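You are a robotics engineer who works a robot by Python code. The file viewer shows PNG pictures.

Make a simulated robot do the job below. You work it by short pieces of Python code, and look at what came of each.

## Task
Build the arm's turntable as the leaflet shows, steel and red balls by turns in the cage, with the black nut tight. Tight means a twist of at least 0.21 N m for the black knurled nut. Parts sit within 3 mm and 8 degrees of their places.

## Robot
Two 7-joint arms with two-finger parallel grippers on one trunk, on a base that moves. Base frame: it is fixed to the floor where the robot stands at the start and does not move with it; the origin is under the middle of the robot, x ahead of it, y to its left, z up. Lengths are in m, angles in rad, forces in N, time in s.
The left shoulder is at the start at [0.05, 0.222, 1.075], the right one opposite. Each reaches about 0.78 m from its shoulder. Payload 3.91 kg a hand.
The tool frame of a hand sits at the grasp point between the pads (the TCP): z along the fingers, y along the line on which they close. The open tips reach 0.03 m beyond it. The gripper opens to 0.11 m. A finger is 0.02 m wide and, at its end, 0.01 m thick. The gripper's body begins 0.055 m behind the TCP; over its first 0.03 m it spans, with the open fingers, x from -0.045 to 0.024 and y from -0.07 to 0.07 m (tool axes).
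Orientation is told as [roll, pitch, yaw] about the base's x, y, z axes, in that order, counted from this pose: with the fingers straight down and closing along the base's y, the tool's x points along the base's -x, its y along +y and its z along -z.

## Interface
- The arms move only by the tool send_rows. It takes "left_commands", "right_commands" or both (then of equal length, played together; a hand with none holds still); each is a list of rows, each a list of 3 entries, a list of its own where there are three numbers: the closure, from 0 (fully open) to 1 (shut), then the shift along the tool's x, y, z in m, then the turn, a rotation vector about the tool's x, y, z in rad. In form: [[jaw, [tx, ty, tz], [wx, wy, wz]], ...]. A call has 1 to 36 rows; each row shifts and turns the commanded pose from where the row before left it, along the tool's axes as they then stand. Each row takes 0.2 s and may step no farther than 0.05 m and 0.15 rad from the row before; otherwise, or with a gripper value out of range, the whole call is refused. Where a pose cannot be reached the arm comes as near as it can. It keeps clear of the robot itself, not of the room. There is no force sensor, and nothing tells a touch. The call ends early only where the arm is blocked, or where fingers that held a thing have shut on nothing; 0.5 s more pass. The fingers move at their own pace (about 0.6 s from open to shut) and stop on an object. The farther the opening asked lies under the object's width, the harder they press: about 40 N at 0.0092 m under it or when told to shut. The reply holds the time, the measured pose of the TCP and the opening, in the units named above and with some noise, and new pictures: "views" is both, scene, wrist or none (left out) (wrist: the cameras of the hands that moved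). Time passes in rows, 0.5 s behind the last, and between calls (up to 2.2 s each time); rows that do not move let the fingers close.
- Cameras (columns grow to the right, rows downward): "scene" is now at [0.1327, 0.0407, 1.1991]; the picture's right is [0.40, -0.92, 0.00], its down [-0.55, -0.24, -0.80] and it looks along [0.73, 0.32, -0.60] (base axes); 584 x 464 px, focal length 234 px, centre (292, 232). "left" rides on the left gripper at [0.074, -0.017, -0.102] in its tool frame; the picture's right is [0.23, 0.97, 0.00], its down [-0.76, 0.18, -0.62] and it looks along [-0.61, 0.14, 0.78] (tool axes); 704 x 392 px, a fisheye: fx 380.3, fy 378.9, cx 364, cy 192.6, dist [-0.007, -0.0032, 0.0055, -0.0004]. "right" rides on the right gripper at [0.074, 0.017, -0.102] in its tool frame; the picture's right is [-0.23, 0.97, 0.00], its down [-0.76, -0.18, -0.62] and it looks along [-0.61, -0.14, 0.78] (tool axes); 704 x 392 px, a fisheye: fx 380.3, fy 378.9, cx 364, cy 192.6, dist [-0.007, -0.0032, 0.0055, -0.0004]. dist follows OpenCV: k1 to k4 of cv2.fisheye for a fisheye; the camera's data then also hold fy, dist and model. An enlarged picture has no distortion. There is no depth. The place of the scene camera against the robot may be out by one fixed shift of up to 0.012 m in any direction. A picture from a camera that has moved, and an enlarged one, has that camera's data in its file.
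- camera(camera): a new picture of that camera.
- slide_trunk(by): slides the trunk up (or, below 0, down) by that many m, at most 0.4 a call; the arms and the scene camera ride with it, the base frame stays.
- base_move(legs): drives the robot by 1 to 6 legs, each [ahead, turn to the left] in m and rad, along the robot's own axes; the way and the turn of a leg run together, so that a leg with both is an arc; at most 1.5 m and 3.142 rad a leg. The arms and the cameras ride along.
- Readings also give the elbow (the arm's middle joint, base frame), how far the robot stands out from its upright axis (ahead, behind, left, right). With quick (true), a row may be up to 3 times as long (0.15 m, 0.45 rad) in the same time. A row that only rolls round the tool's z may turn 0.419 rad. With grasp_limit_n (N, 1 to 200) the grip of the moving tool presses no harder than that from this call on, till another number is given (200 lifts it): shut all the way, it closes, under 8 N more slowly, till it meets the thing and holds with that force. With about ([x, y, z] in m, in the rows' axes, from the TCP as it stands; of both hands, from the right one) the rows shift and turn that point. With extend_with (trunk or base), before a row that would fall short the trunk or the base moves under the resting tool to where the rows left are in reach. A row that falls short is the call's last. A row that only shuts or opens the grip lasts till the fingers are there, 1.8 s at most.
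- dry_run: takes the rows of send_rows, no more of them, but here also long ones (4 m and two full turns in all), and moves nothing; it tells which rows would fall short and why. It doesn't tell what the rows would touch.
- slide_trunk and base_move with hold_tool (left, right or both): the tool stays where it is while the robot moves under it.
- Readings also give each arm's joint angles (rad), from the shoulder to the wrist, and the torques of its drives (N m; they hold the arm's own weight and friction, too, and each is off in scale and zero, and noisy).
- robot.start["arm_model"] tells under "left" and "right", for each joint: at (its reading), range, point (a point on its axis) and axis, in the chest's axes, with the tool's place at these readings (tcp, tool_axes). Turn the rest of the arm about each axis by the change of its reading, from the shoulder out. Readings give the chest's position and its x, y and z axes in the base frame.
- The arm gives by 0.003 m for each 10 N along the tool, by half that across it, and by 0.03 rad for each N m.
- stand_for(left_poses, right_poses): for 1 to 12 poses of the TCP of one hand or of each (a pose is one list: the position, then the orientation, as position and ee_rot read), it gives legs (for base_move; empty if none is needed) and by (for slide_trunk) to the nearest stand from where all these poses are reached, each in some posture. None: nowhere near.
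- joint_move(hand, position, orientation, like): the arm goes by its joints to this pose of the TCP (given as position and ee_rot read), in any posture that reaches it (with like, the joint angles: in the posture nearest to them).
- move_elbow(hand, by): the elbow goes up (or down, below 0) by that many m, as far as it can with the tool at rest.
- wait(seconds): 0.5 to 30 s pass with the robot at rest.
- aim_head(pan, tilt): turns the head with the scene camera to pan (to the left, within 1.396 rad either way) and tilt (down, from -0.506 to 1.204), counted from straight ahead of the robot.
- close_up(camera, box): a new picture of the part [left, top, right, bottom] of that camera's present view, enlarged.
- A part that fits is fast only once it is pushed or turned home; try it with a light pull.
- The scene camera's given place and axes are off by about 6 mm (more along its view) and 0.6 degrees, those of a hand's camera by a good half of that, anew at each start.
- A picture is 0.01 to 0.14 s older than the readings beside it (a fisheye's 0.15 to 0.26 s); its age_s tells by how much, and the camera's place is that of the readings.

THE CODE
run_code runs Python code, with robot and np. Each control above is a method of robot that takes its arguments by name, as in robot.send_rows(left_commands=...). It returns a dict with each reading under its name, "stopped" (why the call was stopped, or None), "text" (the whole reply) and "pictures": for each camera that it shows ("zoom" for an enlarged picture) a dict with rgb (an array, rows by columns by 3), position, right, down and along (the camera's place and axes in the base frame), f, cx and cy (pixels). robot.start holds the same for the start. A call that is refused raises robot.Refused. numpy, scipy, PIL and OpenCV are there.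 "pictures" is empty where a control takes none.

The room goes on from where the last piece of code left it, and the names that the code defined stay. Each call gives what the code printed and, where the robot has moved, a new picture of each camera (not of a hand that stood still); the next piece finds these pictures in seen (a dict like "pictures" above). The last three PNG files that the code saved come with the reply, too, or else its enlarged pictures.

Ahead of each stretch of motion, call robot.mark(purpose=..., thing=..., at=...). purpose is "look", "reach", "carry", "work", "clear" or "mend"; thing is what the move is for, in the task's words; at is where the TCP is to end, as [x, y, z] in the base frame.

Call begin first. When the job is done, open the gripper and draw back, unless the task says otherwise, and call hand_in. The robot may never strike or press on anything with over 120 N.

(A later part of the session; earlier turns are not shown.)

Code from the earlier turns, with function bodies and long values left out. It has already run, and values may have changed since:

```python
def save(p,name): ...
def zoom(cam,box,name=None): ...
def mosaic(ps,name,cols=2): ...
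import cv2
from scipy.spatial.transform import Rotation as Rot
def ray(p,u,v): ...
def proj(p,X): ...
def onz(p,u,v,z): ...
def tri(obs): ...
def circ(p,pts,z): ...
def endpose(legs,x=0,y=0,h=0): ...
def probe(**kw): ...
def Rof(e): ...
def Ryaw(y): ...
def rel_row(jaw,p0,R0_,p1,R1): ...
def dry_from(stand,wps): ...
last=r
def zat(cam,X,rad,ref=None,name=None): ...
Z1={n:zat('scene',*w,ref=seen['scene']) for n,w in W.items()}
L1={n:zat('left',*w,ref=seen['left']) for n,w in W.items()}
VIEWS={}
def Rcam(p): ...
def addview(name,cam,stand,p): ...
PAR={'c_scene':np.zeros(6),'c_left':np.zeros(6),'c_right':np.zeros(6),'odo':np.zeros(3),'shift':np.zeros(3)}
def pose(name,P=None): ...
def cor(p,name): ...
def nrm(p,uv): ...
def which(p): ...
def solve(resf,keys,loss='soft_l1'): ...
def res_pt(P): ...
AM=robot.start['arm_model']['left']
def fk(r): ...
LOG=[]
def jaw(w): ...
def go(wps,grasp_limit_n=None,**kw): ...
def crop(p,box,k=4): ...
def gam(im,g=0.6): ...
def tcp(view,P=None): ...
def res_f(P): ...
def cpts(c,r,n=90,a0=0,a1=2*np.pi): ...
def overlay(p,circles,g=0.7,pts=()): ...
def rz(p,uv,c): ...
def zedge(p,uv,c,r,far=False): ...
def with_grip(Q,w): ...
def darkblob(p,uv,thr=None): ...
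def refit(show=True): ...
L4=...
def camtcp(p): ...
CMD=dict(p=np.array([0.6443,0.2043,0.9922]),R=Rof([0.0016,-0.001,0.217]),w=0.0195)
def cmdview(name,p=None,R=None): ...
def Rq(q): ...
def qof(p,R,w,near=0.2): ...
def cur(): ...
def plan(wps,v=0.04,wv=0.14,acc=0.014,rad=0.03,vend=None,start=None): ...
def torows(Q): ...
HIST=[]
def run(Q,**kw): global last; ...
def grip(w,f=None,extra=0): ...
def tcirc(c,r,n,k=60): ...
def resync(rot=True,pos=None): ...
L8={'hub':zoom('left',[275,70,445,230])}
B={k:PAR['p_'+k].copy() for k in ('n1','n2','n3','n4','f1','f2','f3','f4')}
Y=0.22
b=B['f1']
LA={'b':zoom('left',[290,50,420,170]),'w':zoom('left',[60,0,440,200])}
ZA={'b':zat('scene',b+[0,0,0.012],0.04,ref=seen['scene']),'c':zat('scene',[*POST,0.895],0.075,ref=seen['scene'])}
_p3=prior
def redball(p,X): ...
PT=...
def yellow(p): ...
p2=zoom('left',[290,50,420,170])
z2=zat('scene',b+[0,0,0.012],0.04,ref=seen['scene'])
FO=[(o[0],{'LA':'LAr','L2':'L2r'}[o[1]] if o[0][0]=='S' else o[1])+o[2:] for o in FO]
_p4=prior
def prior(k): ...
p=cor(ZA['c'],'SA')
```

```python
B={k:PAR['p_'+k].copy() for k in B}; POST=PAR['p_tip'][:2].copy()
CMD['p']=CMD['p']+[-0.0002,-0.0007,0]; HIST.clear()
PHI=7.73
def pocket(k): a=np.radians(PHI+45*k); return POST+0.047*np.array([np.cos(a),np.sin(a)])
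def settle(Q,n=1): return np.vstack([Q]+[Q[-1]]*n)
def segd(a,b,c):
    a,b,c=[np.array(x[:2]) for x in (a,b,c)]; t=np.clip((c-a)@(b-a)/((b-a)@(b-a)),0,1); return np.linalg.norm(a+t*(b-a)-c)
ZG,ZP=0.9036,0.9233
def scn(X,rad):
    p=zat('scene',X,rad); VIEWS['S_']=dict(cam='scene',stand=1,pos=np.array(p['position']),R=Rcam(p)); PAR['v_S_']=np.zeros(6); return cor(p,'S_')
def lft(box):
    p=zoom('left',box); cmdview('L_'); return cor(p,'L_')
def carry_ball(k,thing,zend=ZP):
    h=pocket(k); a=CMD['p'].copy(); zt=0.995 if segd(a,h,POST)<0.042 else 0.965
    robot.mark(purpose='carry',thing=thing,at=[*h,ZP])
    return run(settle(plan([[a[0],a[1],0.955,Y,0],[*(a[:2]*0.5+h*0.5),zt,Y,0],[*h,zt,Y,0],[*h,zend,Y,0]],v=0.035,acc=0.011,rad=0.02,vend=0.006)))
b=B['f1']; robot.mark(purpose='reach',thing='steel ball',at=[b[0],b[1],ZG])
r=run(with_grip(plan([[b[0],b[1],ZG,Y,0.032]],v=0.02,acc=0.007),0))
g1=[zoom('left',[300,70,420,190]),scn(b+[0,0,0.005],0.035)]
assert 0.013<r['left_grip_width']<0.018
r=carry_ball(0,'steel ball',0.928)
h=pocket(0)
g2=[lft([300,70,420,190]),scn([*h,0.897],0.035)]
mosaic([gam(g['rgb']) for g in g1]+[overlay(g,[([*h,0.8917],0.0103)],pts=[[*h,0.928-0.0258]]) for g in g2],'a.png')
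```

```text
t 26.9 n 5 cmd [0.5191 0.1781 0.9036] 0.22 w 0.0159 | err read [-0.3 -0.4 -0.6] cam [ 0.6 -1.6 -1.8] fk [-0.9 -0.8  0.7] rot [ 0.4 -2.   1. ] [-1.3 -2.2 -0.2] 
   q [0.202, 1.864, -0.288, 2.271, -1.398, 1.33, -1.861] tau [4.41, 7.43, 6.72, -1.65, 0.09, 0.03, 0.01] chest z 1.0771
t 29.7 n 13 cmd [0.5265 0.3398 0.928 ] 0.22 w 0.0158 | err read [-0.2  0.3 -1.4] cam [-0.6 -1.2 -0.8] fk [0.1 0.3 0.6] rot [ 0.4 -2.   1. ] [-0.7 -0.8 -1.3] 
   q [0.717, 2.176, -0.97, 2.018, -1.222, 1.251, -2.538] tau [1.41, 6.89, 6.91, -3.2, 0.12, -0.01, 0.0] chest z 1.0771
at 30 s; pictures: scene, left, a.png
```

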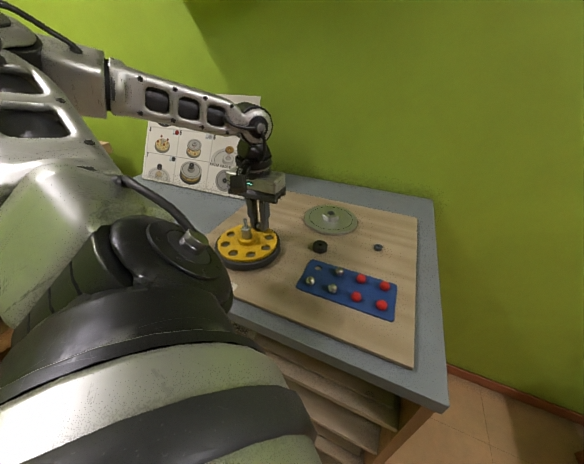

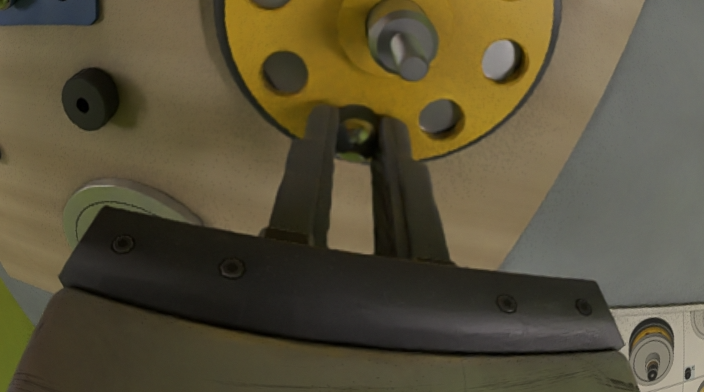

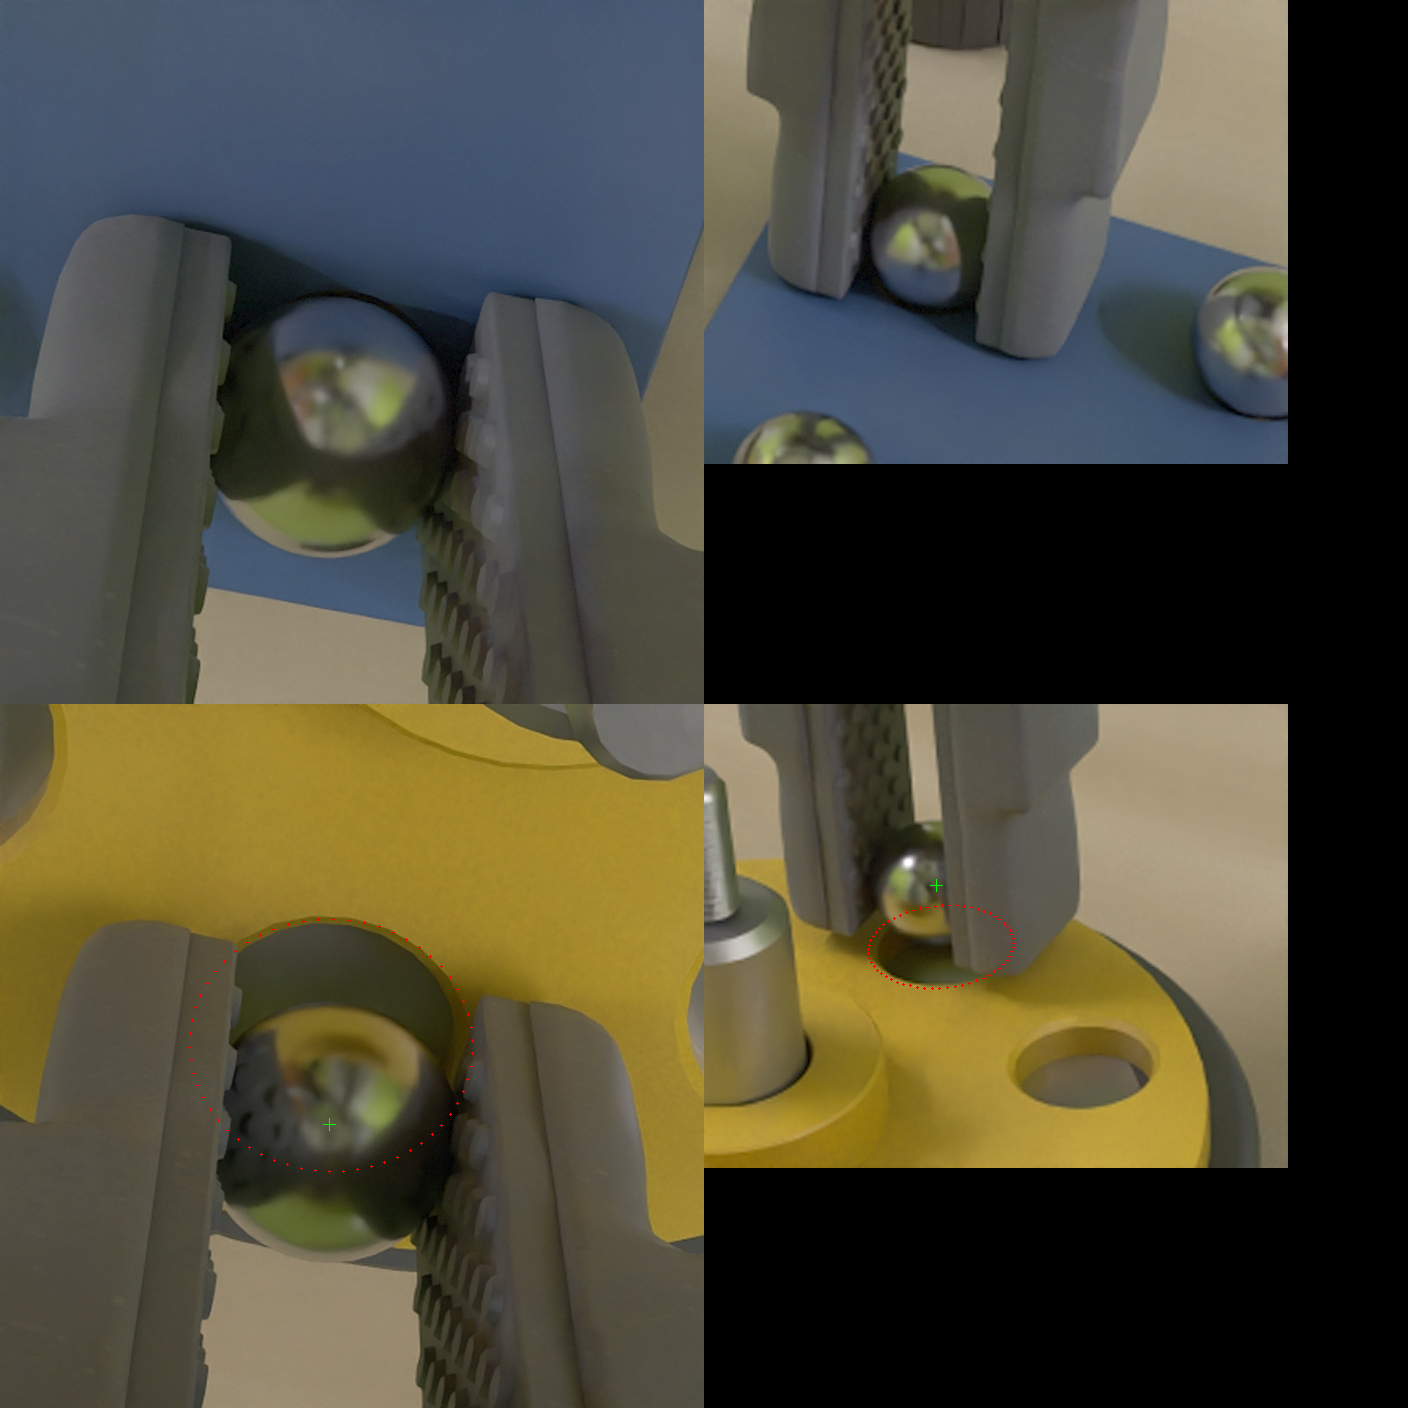

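```python
def fetch_ball(key,thing):
    b=B[key]; a=CMD['p'].copy(); zt=0.995 if segd(a,b,POST)<0.045 else 0.965
    robot.mark(purpose='reach',thing=thing,at=[b[0],b[1],ZG])
    Q=plan([[a[0],a[1],zt,Y,0.024],[*(a[:2]*0.5+b[:2]*0.5),zt,Y,0.03],[b[0],b[1],0.955,Y,0.03],[b[0],b[1],ZG,Y,0.03]],v=0.04,acc=0.013,rad=0.02,vend=0.006)
    Q[:,4]=np.where(Q[:,4]>0.0245,0.03,0.024)
    r=run(with_grip(settle(Q),0)); assert not r['stopped'] and 0.014<r['left_grip_width']<0.018
    return r
r=run(with_grip(settle(plan([[*h,ZP,Y,0]],v=0.01,acc=0.005)),0.024))
g1=[lft([270,50,450,200]),scn([*h,0.897],0.04)]
r=fetch_ball('f2','steel ball')
g2=[lft([300,70,420,190]),scn([*POST,0.897],0.07)]
mosaic([gam(g['rgb']) for g in g1]+[gam(g2[0]['rgb']),overlay(g2[1],[([*pocket(k),0.8917],0.0103) for k in range(8)])],'a.png')
```

```text
t 30.8 n 4 cmd [0.5265 0.3398 0.9233] 0.22 w 0.0236 | err read [-0.9 -0.1 -0.5] cam [-0.9 -0.4  1.5] fk [-1.3  0.5  1.3] rot [ 0.4 -2.   1. ] [-0.8 -3.1  0.1] 
   q [0.716, 2.175, -0.983, 2.023, -1.229, 1.239, -2.534] tau [0.34, 6.22, 6.04, -2.43, 0.06, 0.05, 0.01] chest z 1.0771
t 34.1 n 14 cmd [0.5284 0.137  0.9036] 0.22 w 0.0154 | err read [ 0.3  0.5 -0.6] cam [ 0.8 -1.5 -0.4] fk [ 0.2 -0.7  0.8] rot [ 0.4 -2.   1. ] [-3.2 -1.  -1.6] 
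   q [-0.272, 1.963, 0.157, 2.231, -1.344, 1.237, -1.761] tau [5.67, 7.17, 6.55, -1.98, 0.09, 0.0, 0.01] chest z 1.0769
at 34 s; pictures: scene, left, a.png
```

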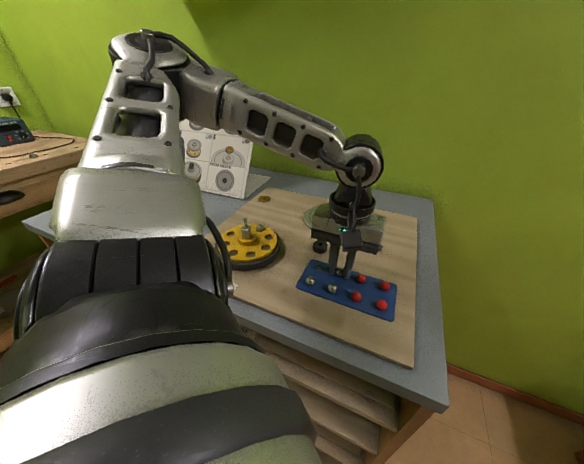

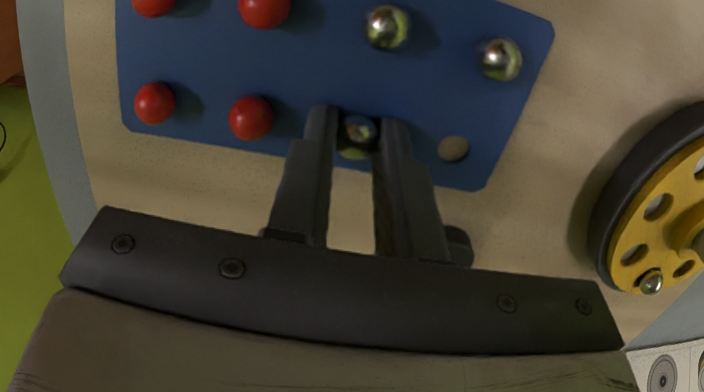

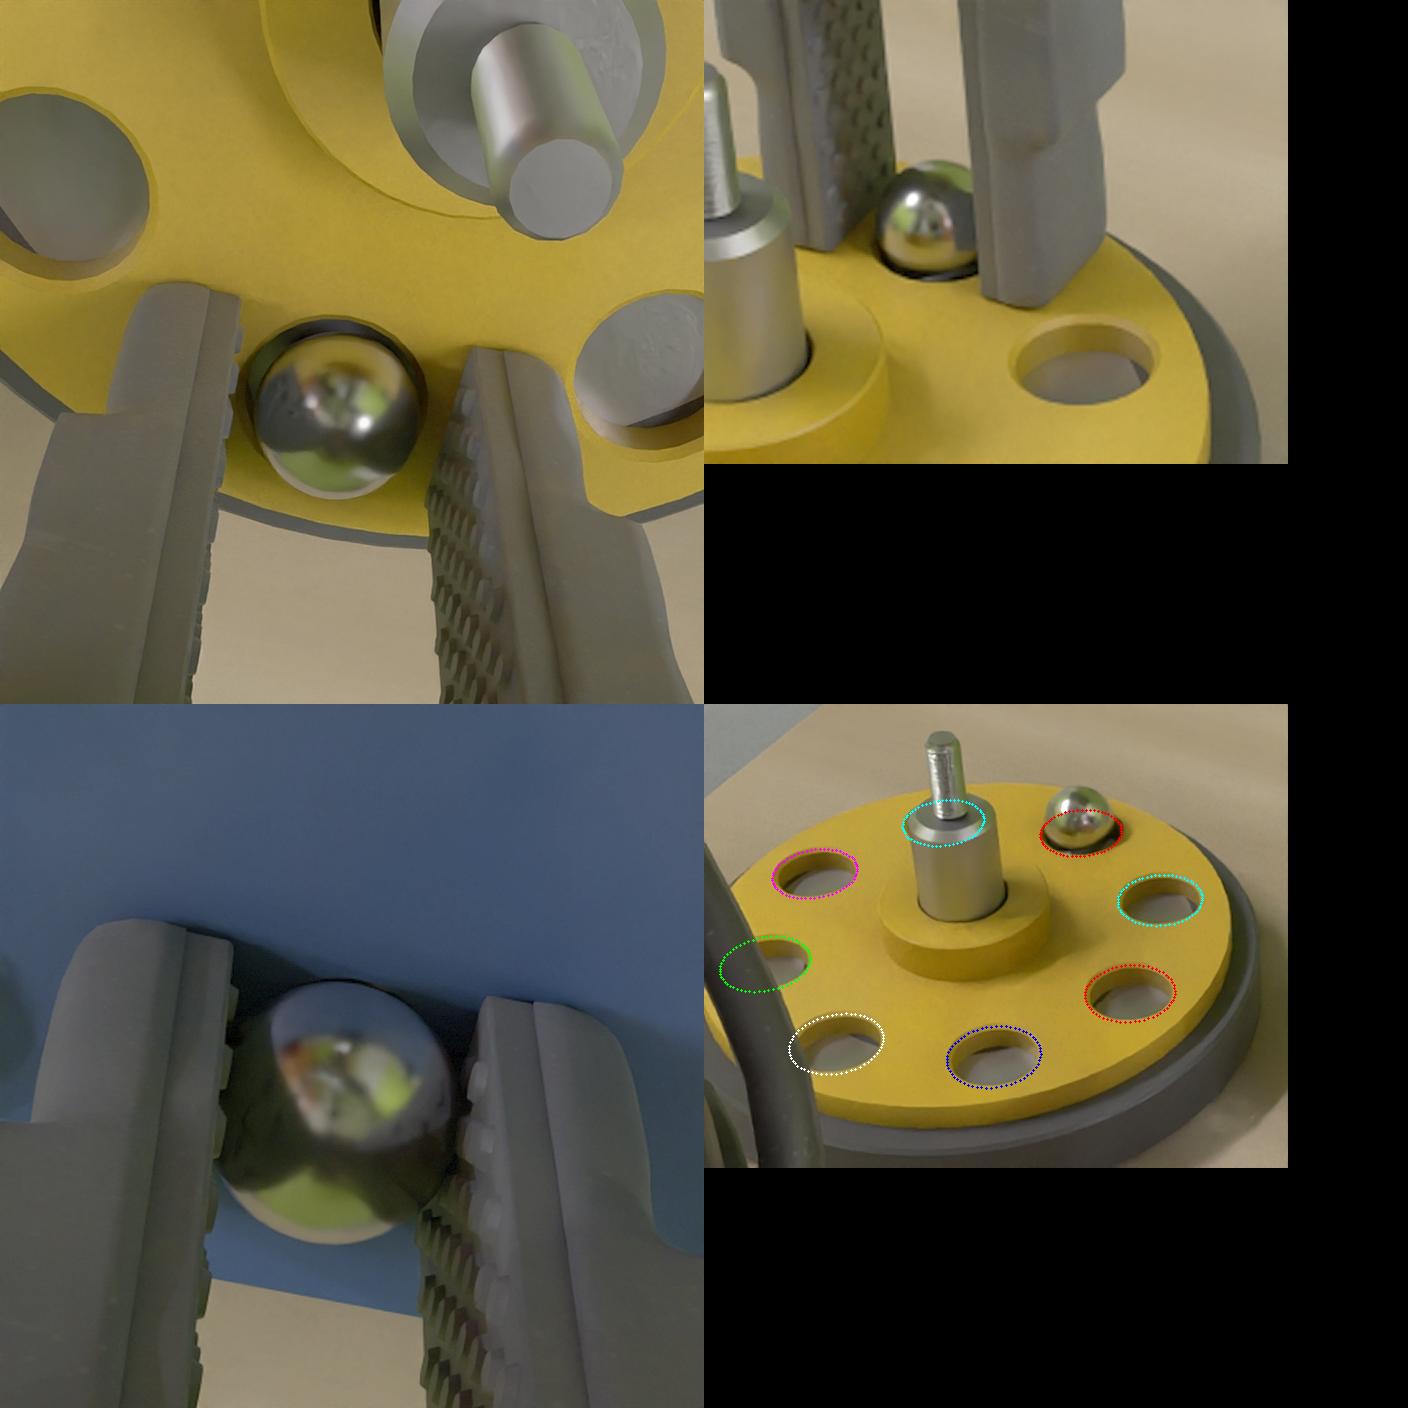

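```python
def chk(Q):
    t=robot.dry_run(left_commands=torows(Q))['text']; assert 'every row is in reach' in t,t; return Q
def carry_ball(k,thing,dx=0.0):
    h=pocket(k)-(Ryaw(Y)@[dx,0,0])[:2]; a=CMD['p'].copy(); zt=0.995 if segd(a,h,POST)<0.042 else 0.965
    robot.mark(purpose='carry',thing=thing,at=[*h,ZP])
    r=run(chk(settle(plan([[a[0],a[1],0.955,Y,0],[*(a[:2]*0.5+h*0.5),zt,Y,0],[*h,zt,Y,0],[*h,ZP,Y,0]],v=0.035,acc=0.011,rad=0.02,vend=0.005))))
    h=pocket(k); g=[lft([270,50,450,200]),scn([*h,0.897],0.045)]
    mosaic([overlay(p,[([*pocket(j),0.8917],0.0103) for j in (k-1,k,k+1)],pts=[[*h,ZP-0.0258]]) for p in g],'a.png')
    return r
r=carry_ball(2,'steel ball',0.0008)
```

```text
t 37.7 n 17 cmd [0.4744 0.3802 0.9233] 0.22 w 0.0153 | err read [-0.5 -1.2  0.4] cam [-0.3 -0.4  0.6] fk [-0.9 -0.3  1.1] rot [ 0.4 -2.   1. ] [ 0.  -0.8 -1.2] 
   q [1.004, 2.318, -1.23, 2.091, -1.286, 1.307, -2.667] tau [-2.1, 4.09, 6.28, -2.26, 0.19, -0.05, 0.01] chest z 1.0767
at 38 s; pictures: scene, left, a.png
```

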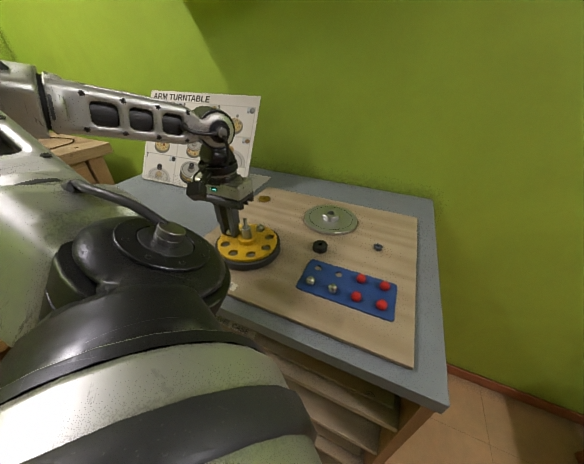

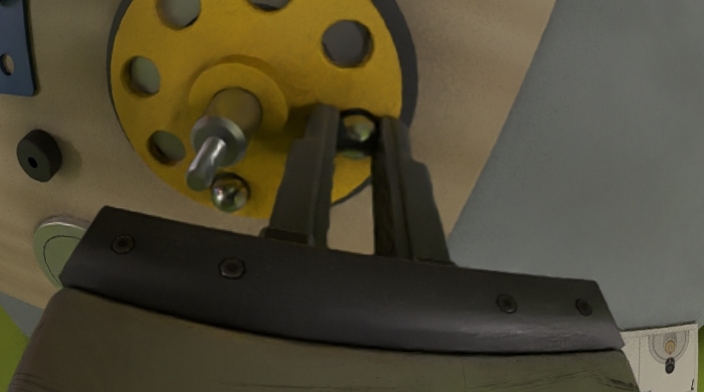

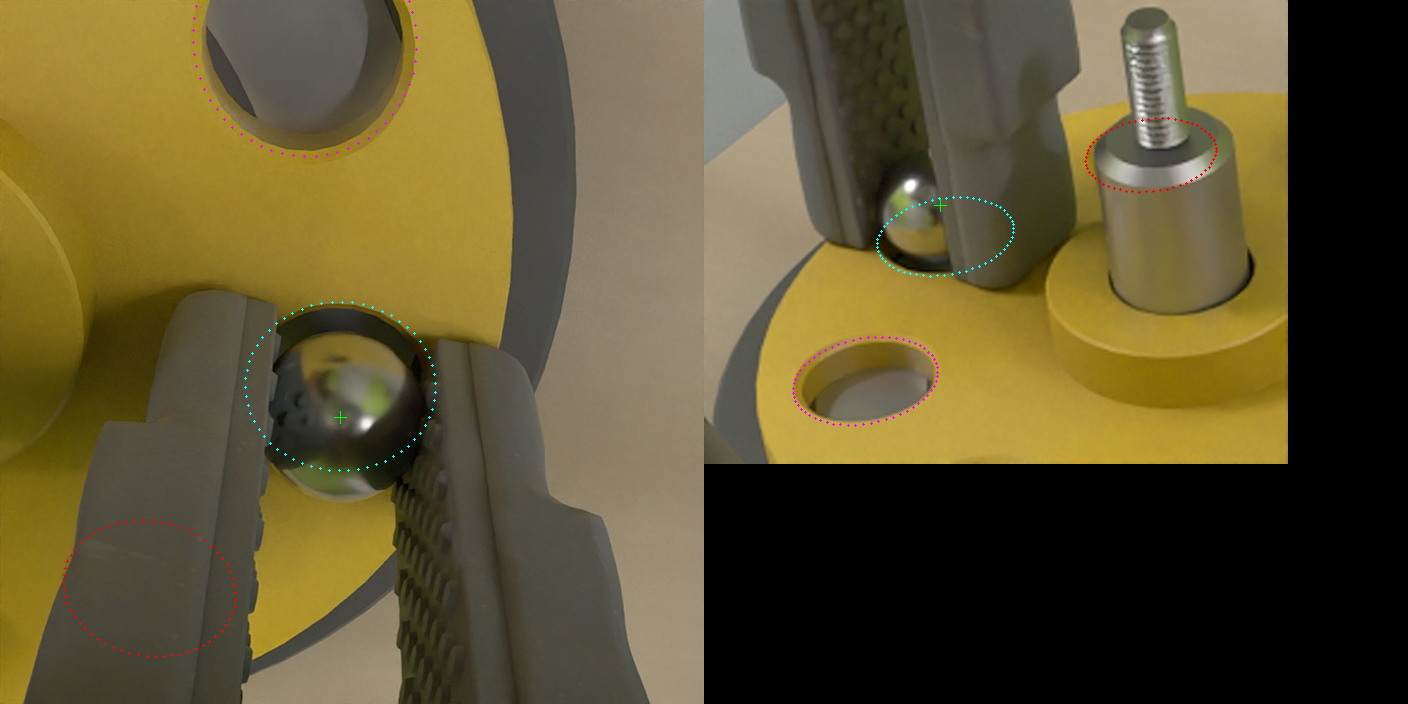

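```python
def fetch_ball(key,thing):
    b=B[key]; a=CMD['p'].copy(); zt=0.995 if segd(a,b,POST)<0.045 else 0.965
    robot.mark(purpose='reach',thing=thing,at=[b[0],b[1],ZG])
    Q=plan([[a[0],a[1],zt,Y,0.024],[*(a[:2]*0.5+b[:2]*0.5),zt,Y,0.03],[b[0],b[1],0.955,Y,0.03],[b[0],b[1],ZG,Y,0.03]],v=0.04,acc=0.013,rad=0.02,vend=0.006)
    Q[:,4]=np.where(Q[:,4]>0.0245,0.03,0.024)
    r=run(chk(with_grip(settle(Q),0)))
    g=[lft([300,70,420,190]),scn([*POST,0.897],0.07)]; t,R=tcp('L_')
    im=overlay(g[0],[],pts=[t+R@[x,0,0.0258] for x in (-0.002,0,0.002)]); X=t+R@[0,0,0.0258]; u,v=proj(g[0],X)[0]
    cv2.circle(im,(int(u),int(v)),int(g[0]['f']*0.0085/np.linalg.norm(X-g[0]['position'])*1.025),(255,0,0),1)
    mosaic([im,overlay(g[1],[([*pocket(k),0.8917],0.0103) for k in range(8)])],'a.png')
    assert not r['stopped'] and 0.014<r['left_grip_width']<0.018
    return r
def release(thing,w=0.024):
    robot.mark(purpose='clear',thing=thing,at=CMD['p'].tolist()); return grip(w)
release('steel ball'); r=fetch_ball('n1','steel ball')
```

```text
t 38.3 n 1 cmd [0.4744 0.3802 0.9233] 0.22 w 0.0234 | err read [-0.4 -1.5  0.4] cam [-0.3 -0.7  0.6] fk [-1.  -0.4  1.3] rot [0. 0. 1.] [-0.3  0.2 -1.5] 
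   q [1.004, 2.318, -1.229, 2.091, -1.285, 1.309, -2.667] tau [-2.02, 4.68, 5.94, -2.03, -0.01, -0.04, 0.04] chest z 1.0766
t 41.7 n 15 cmd [0.4749 0.1687 0.9036] 0.22 w 0.0156 | err read [-0.4 -1.4 -0.3] cam [-1.  -0.8 -0.8] fk [-0.3 -0.1 -0. ] rot [ 1.   0.2 -1. ] [-1.1 -1.  -0.9] 
   q [0.468, 1.838, -0.503, 2.438, -1.431, 1.377, -1.738] tau [3.14, 6.11, 6.2, -1.24, 0.09, 0.02, 0.01] chest z 1.0766
at 42 s; pictures: scene, left, a.png
```

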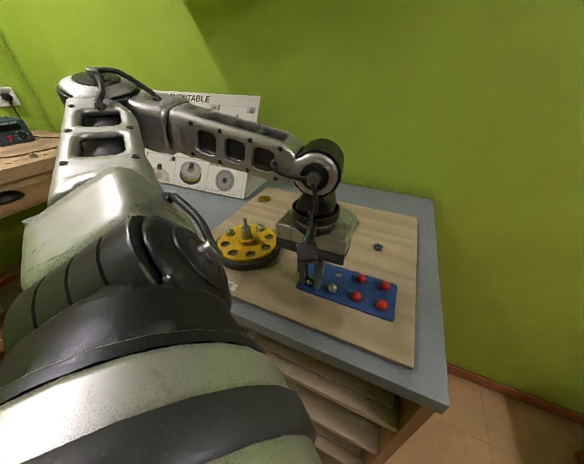

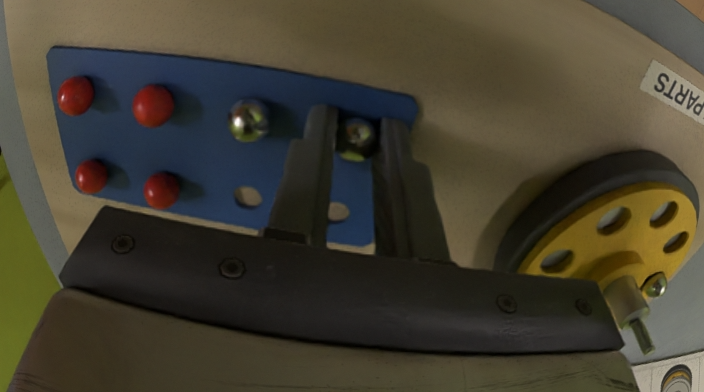

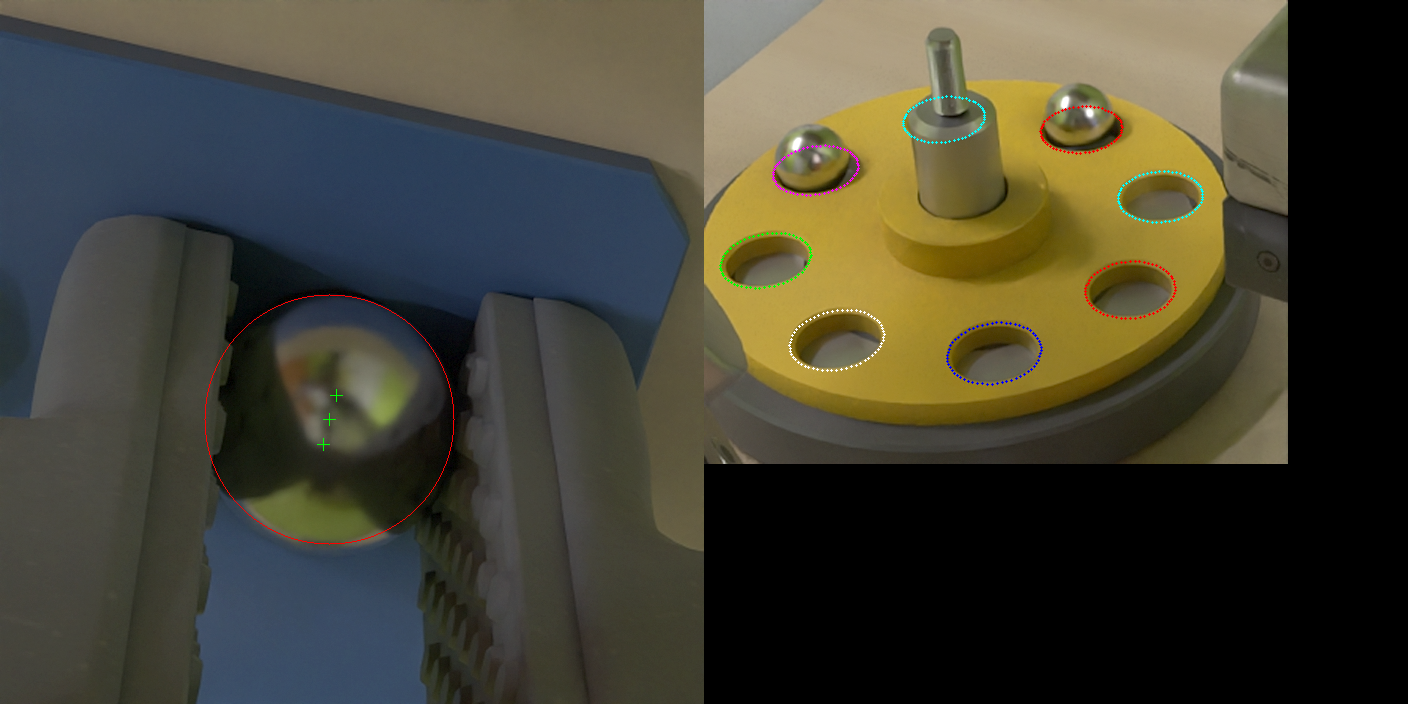

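```python
CMD['p']=CMD['p']+[-0.0003,-0.0005,0]
r=carry_ball(4,'steel ball',-0.0003)
```

```text
t 44.4 n 13 cmd [0.4331 0.3271 0.9233] 0.22 w 0.0155 | err read [-1.  -0.1  0.2] cam [-0.5 -1.7  0.7] fk [-0.9 -0.6  0.8] rot [ 1.5  2.4 -1. ] [-0.7 -1.7 -2.9] 
   q [1.129, 2.382, -1.243, 2.351, -1.335, 1.361, -2.471] tau [-2.64, 3.24, 5.42, -1.0, 0.2, -0.39, 0.04] chest z 1.0773
at 44 s; pictures: scene, left, a.png
```

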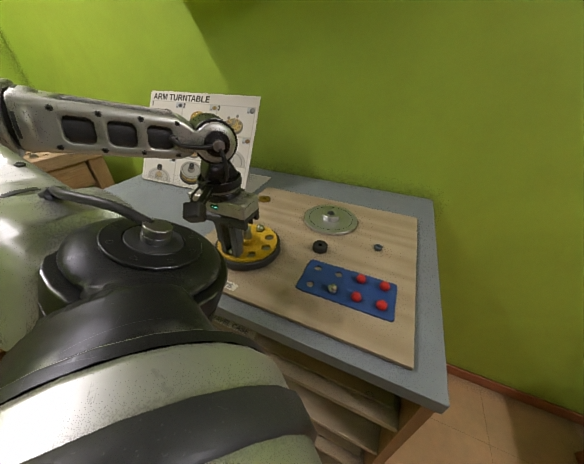

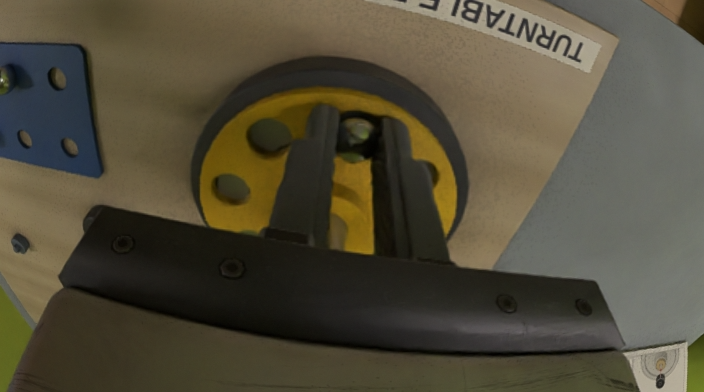

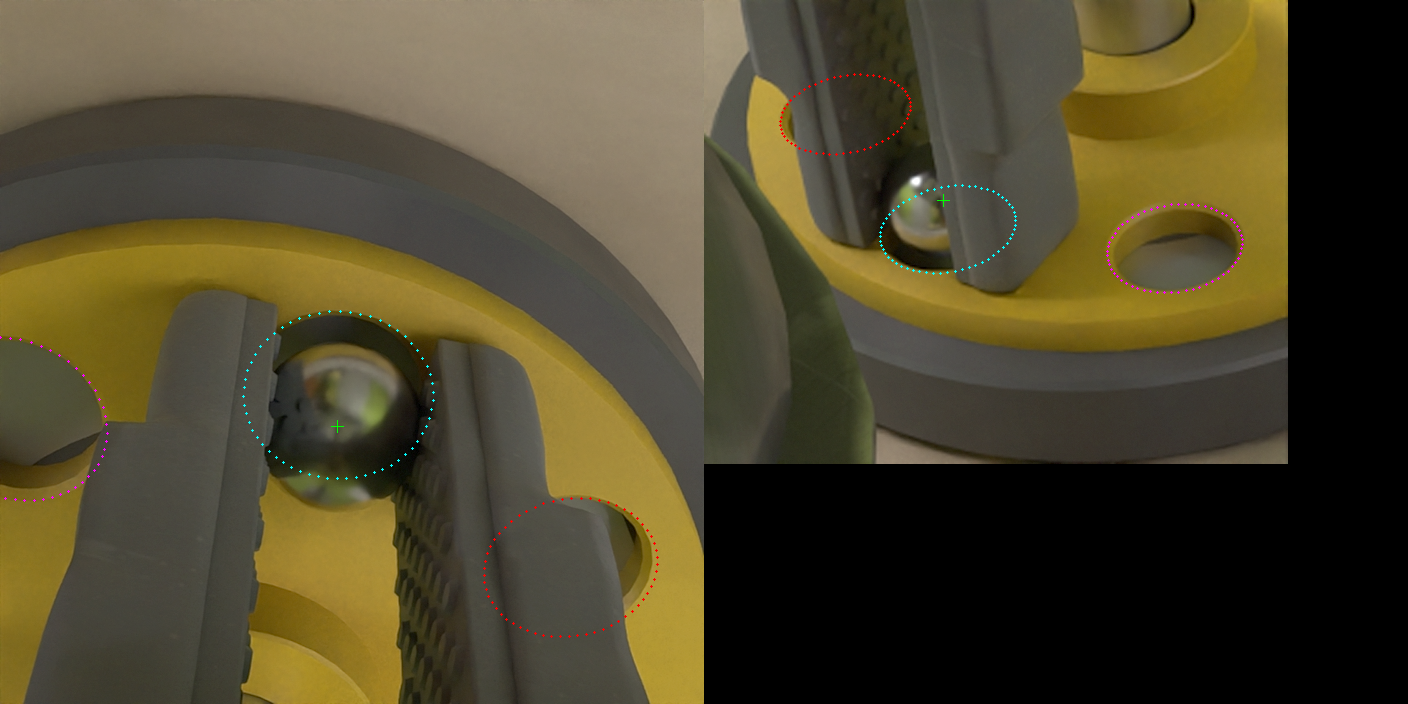

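```python
release('steel ball'); r=fetch_ball('n2','steel ball')
```

```text
t 45.0 n 1 cmd [0.4331 0.3271 0.9233] 0.22 w 0.0235 | err read [-1.3 -0.   0.2] cam [-0.9 -1.6  0.7] fk [-1.3 -0.6  1. ] rot [ 0.5  2.2 -1. ] [-1.1 -1.5 -3.2] 
   q [1.129, 2.384, -1.243, 2.351, -1.333, 1.361, -2.473] tau [-2.33, 2.95, 5.43, -1.48, 0.17, -0.22, 0.01] chest z 1.0773
t 48.2 n 14 cmd [0.4841 0.1274 0.9036] 0.22 w 0.0157 | err read [ 0.5 -0.3  0.3] cam [-0.1  0.4  0.7] fk [0.  0.3 1. ] rot [ 1.5  2.4 -1. ] [ 0.6  0.6 -2.7] 
   q [0.67, 1.445, -0.555, 2.398, -1.552, 1.724, -1.567] tau [5.6, 5.07, 6.08, 0.12, 0.04, 0.08, 0.05] chest z 1.0773
at 48 s; pictures: scene, left, a.png
```

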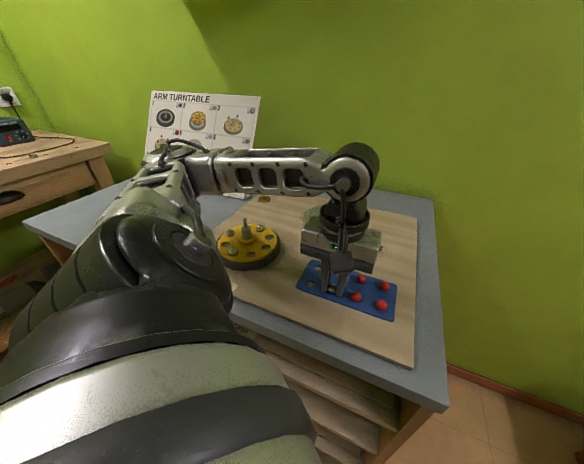

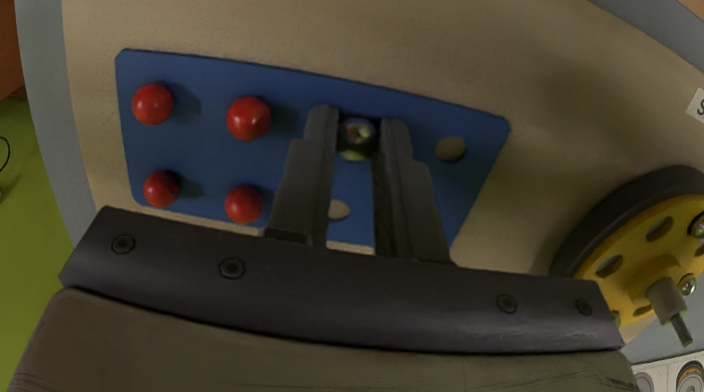

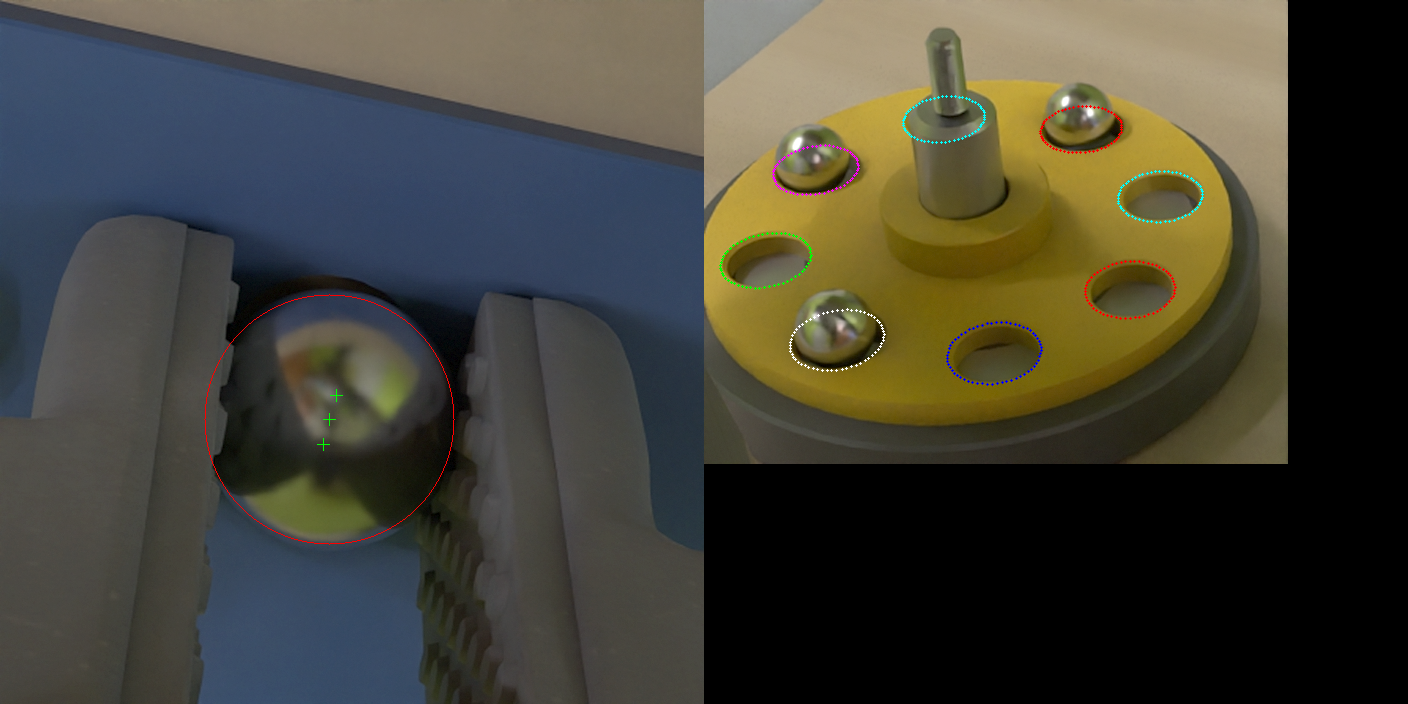

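```python
print([l[1]['left_elbow'] for l in LOG[-6:]])
r=carry_ball(6,'steel ball',0.0); print(r['left_elbow'])
```

```text
[[0.196, 0.431, 1.1826], [0.196, 0.431, 1.1826], [0.3491, 0.4243, 1.1481], [0.1694, 0.4333, 1.168], [0.1694, 0.4333, 1.168], [0.4048, 0.4004, 1.0499]]
t 50.9 n 13 cmd [0.4863 0.2869 0.9233] 0.22 w 0.0156 | err read [-0.6 -0.6  0.5] cam [ 0.1 -0.4  0.6] fk [ 0.6 -0.5  1.1] rot [ 2.   0.4 -1. ] [ 1.9 -1.4 -0.9] 
   q [0.925, 2.155, -1.028, 2.267, -1.321, 1.34, -2.29] tau [0.31, 5.18, 5.88, -1.1, 0.36, 0.01, 0.06] chest z 1.0763
[0.245, 0.4383, 1.1744]
at 51 s; pictures: scene, left, a.png
```

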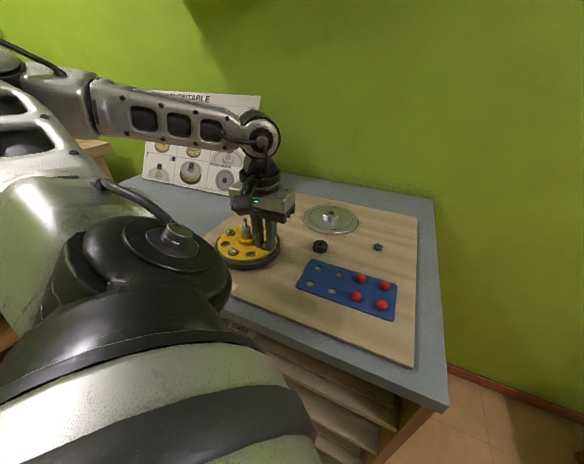

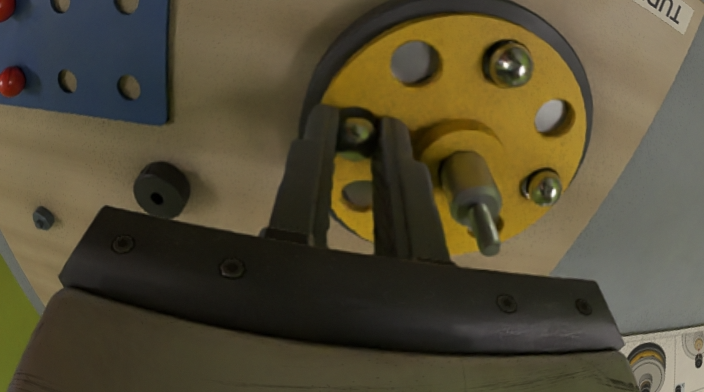

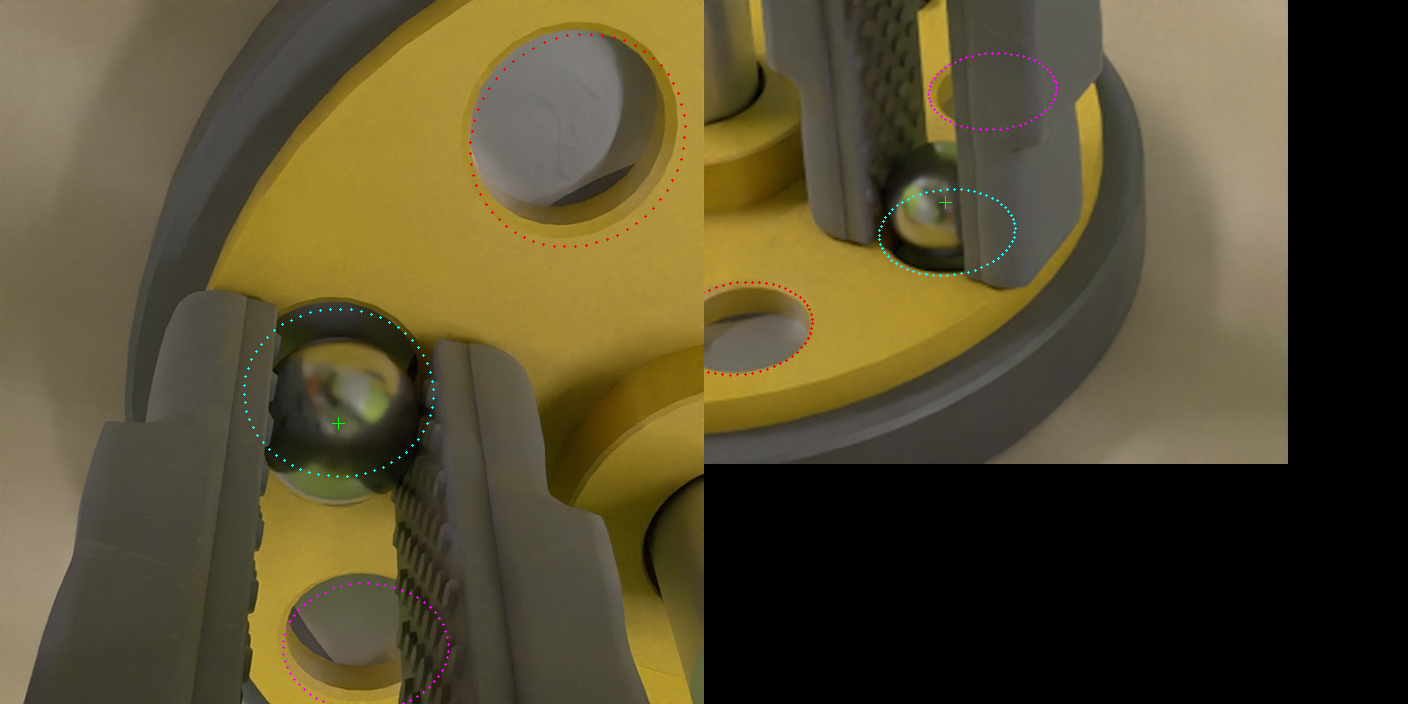

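```python
release('steel ball')
def fkq(q):
    T=np.eye(4); ax=[];pt=[]
    for a,p0,a0,qq in zip(AM['at'],AM['point'],AM['axis'],q):
        a0=np.array(a0)/np.linalg.norm(a0); ax.append(T[:3,:3]@a0); pt.append(T[:3,:3]@p0+T[:3,3])
        R=Rot.from_rotvec(a0*(qq-a)).as_matrix(); M=np.eye(4);M[:3,:3]=R;M[:3,3]=np.array(p0)-R@p0; T=T@M
    C=np.array(last['chest axes']).T; c=np.array(last['chest position'])
    P=c+C@(T[:3,:3]@AM['tcp']+T[:3,3]); R=C@T[:3,:3]@np.array(AM['tool_axes']).T
    ax=[C@a for a in ax]; pt=[c+C@p for p in pt]
    J=np.array([np.r_[np.cross(a,P-p),a] for a,p in zip(ax,pt)]).T
    return P,R,J,pt
def sim(q,Q):
    q=np.array(q,float); out=[]
    for w in Q:
        for _ in range(8):
            P,R,J,pt=fkq(q); e=np.r_[w[:3]-P,Rot.from_matrix(Rq(w)@R.T).as_rotvec()]; q=q+0.5*np.linalg.pinv(J)@e
        out.append(np.r_[q,pt[3]])
    return np.array(out)
for i in range(len(LOG)-12,len(LOG)-1):
    a,b=LOG[i][0]['p'],LOG[i+1][0]['p']
    if np.linalg.norm(a-b)<0.05: continue
    Q=plan([[a[0],a[1],0.965,Y,0],[b[0],b[1],0.96,Y,0],[*b,Y,0]],start=[*a,Y,0,0,0])
    print(sim(LOG[i][1]['left_joint angles'],Q)[-1].round(2),LOG[i+1][1]['left_joint angles'],LOG[i+1][1]['left_elbow'])
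```

```text
t 51.5 n 1 cmd [0.4863 0.2869 0.9233] 0.22 w 0.0235 | err read [-0.8 -0.8  0.5] cam [-0.1 -0.5  0.6] fk [-0.2 -0.7  0.7] rot [ 1.   0.2 -1. ] [ 0.7 -0.9 -1.1] 
   q [0.925, 2.155, -1.03, 2.267, -1.319, 1.34, -2.29] tau [-0.11, 4.54, 5.81, -1.94, 0.12, -0.04, 0.0] chest z 1.0763
[ 0.71  2.18 -0.97  2.02 -1.21  1.25 -2.54  0.26  0.42  1.2 ] [0.717, 2.176, -0.97, 2.018, -1.222, 1.251, -2.538] [0.2671, 0.4252, 1.2027]
[-0.28  1.93  0.18  2.23 -1.36  1.27 -1.75  0.4   0.38  1.17] [-0.272, 1.963, 0.157, 2.231, -1.344, 1.237, -1.761] [0.4047, 0.3802, 1.1821]
[ 0.91  2.34 -1.21  2.09 -1.24  1.24 -2.69  0.2   0.42  1.2 ] [1.004, 2.318, -1.23, 2.091, -1.286, 1.307, -2.667] [0.196, 0.431, 1.1826]
[ 0.59  1.79 -0.6   2.44 -1.45  1.43 -1.73  0.35  0.43  1.13] [0.468, 1.838, -0.503, 2.438, -1.431, 1.377, -1.738] [0.3491, 0.4243, 1.1481]
[ 0.99  2.42 -1.2   2.35 -1.28  1.25 -2.51  0.17  0.42  1.2 ] [1.129, 2.382, -1.243, 2.351, -1.335, 1.361, -2.471] [0.1694, 0.4333, 1.168]
[ 0.71  1.45 -0.59  2.4  -1.55  1.71 -1.57  0.4   0.4   1.05] [0.67, 1.445, -0.555, 2.398, -1.552, 1.724, -1.567] [0.4048, 0.4004, 1.0499]
[ 0.9   2.16 -1.02  2.27 -1.31  1.32 -2.3   0.25  0.44  1.18] [0.925, 2.155, -1.028, 2.267, -1.321, 1.34, -2.29] [0.245, 0.4383, 1.1744]
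at 52 s; pictures: scene, left
```

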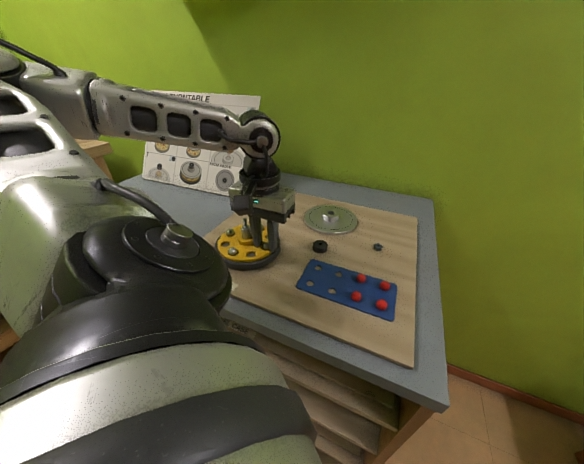

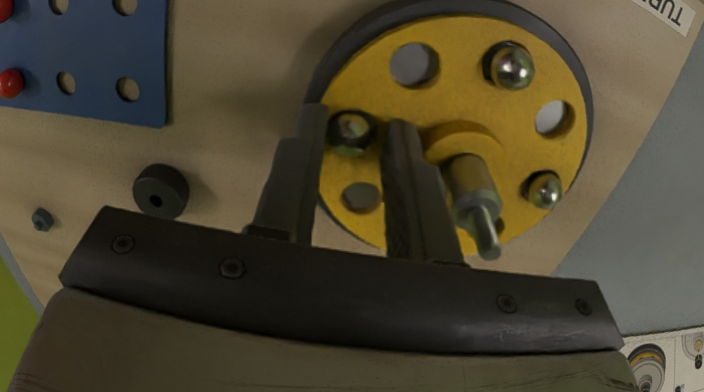

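```python
def simseq(seq):
    q=last['left_joint angles']; a=CMD['p']; out=[]
    for s in seq:
        b=np.r_[B[s][:2],ZG] if isinstance(s,str) else np.r_[pocket(s),ZP]
        Q=plan([[a[0],a[1],0.965,Y,0],[b[0],b[1],0.96,Y,0],[*b,Y,0]],start=[*a,Y,0,0,0]); o=sim(q,Q); q=o[-1,:7]; a=b; out.append(o[:,9].min().round(3))
    return out,q.round(2)
for seq in (['n3',1,'n4',3,'f3',5,'f4',7],['f3',1,'n4',7,'n3',3,'f4',5],['f3',7,'n4',1,'n3',3,'f4',5]): print(seq,simseq(seq))
r=fetch_ball('f3','red ball'); print(r['left_elbow'])
```

```text
['n3', 1, 'n4', 3, 'f3', 5, 'f4', 7] ([np.float64(0.993), np.float64(0.994), np.float64(0.959), np.float64(0.961), np.float64(0.978), np.float64(0.98), np.float64(1.142), np.float64(1.144)], array([ 0.74,  2.14, -0.94,  2.12, -1.27,  1.27, -2.39]))
['f3', 1, 'n4', 7, 'n3', 3, 'f4', 5] ([np.float64(0.995), np.float64(0.997), np.float64(0.958), np.float64(0.96), np.float64(1.192), np.float64(1.176), np.float64(1.156), np.float64(0.884)], array([-0.27,  0.79,  1.05,  2.36, -1.82,  2.51, -2.34]))
['f3', 7, 'n4', 1, 'n3', 3, 'f4', 5] ([np.float64(0.995), np.float64(0.997), np.float64(0.958), np.float64(0.961), np.float64(1.147), np.float64(0.873), np.float64(0.877), np.float64(0.864)], array([-0.11,  0.72,  1.01,  2.36, -1.94,  2.64, -2.42]))
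t 54.8 n 14 cmd [0.5374 0.0963 0.9036] 0.22 w 0.0157 | err read [-0.3  1.1  0.5] cam [-0.5  0.6  0.9] fk [ 0.6  0.3 -0.4] rot [ 2.4 -1.5  2. ] [ 1.4 -0.2  6.3] 
   q [0.995, 1.25, -0.857, 2.175, -1.625, 1.803, -1.607] tau [7.92, 3.01, 7.1, 0.4, 0.11, -0.01, 0.04] chest z 1.0766
[0.4468, 0.3632, 1.0301]
at 55 s; pictures: scene, left, a.png
```

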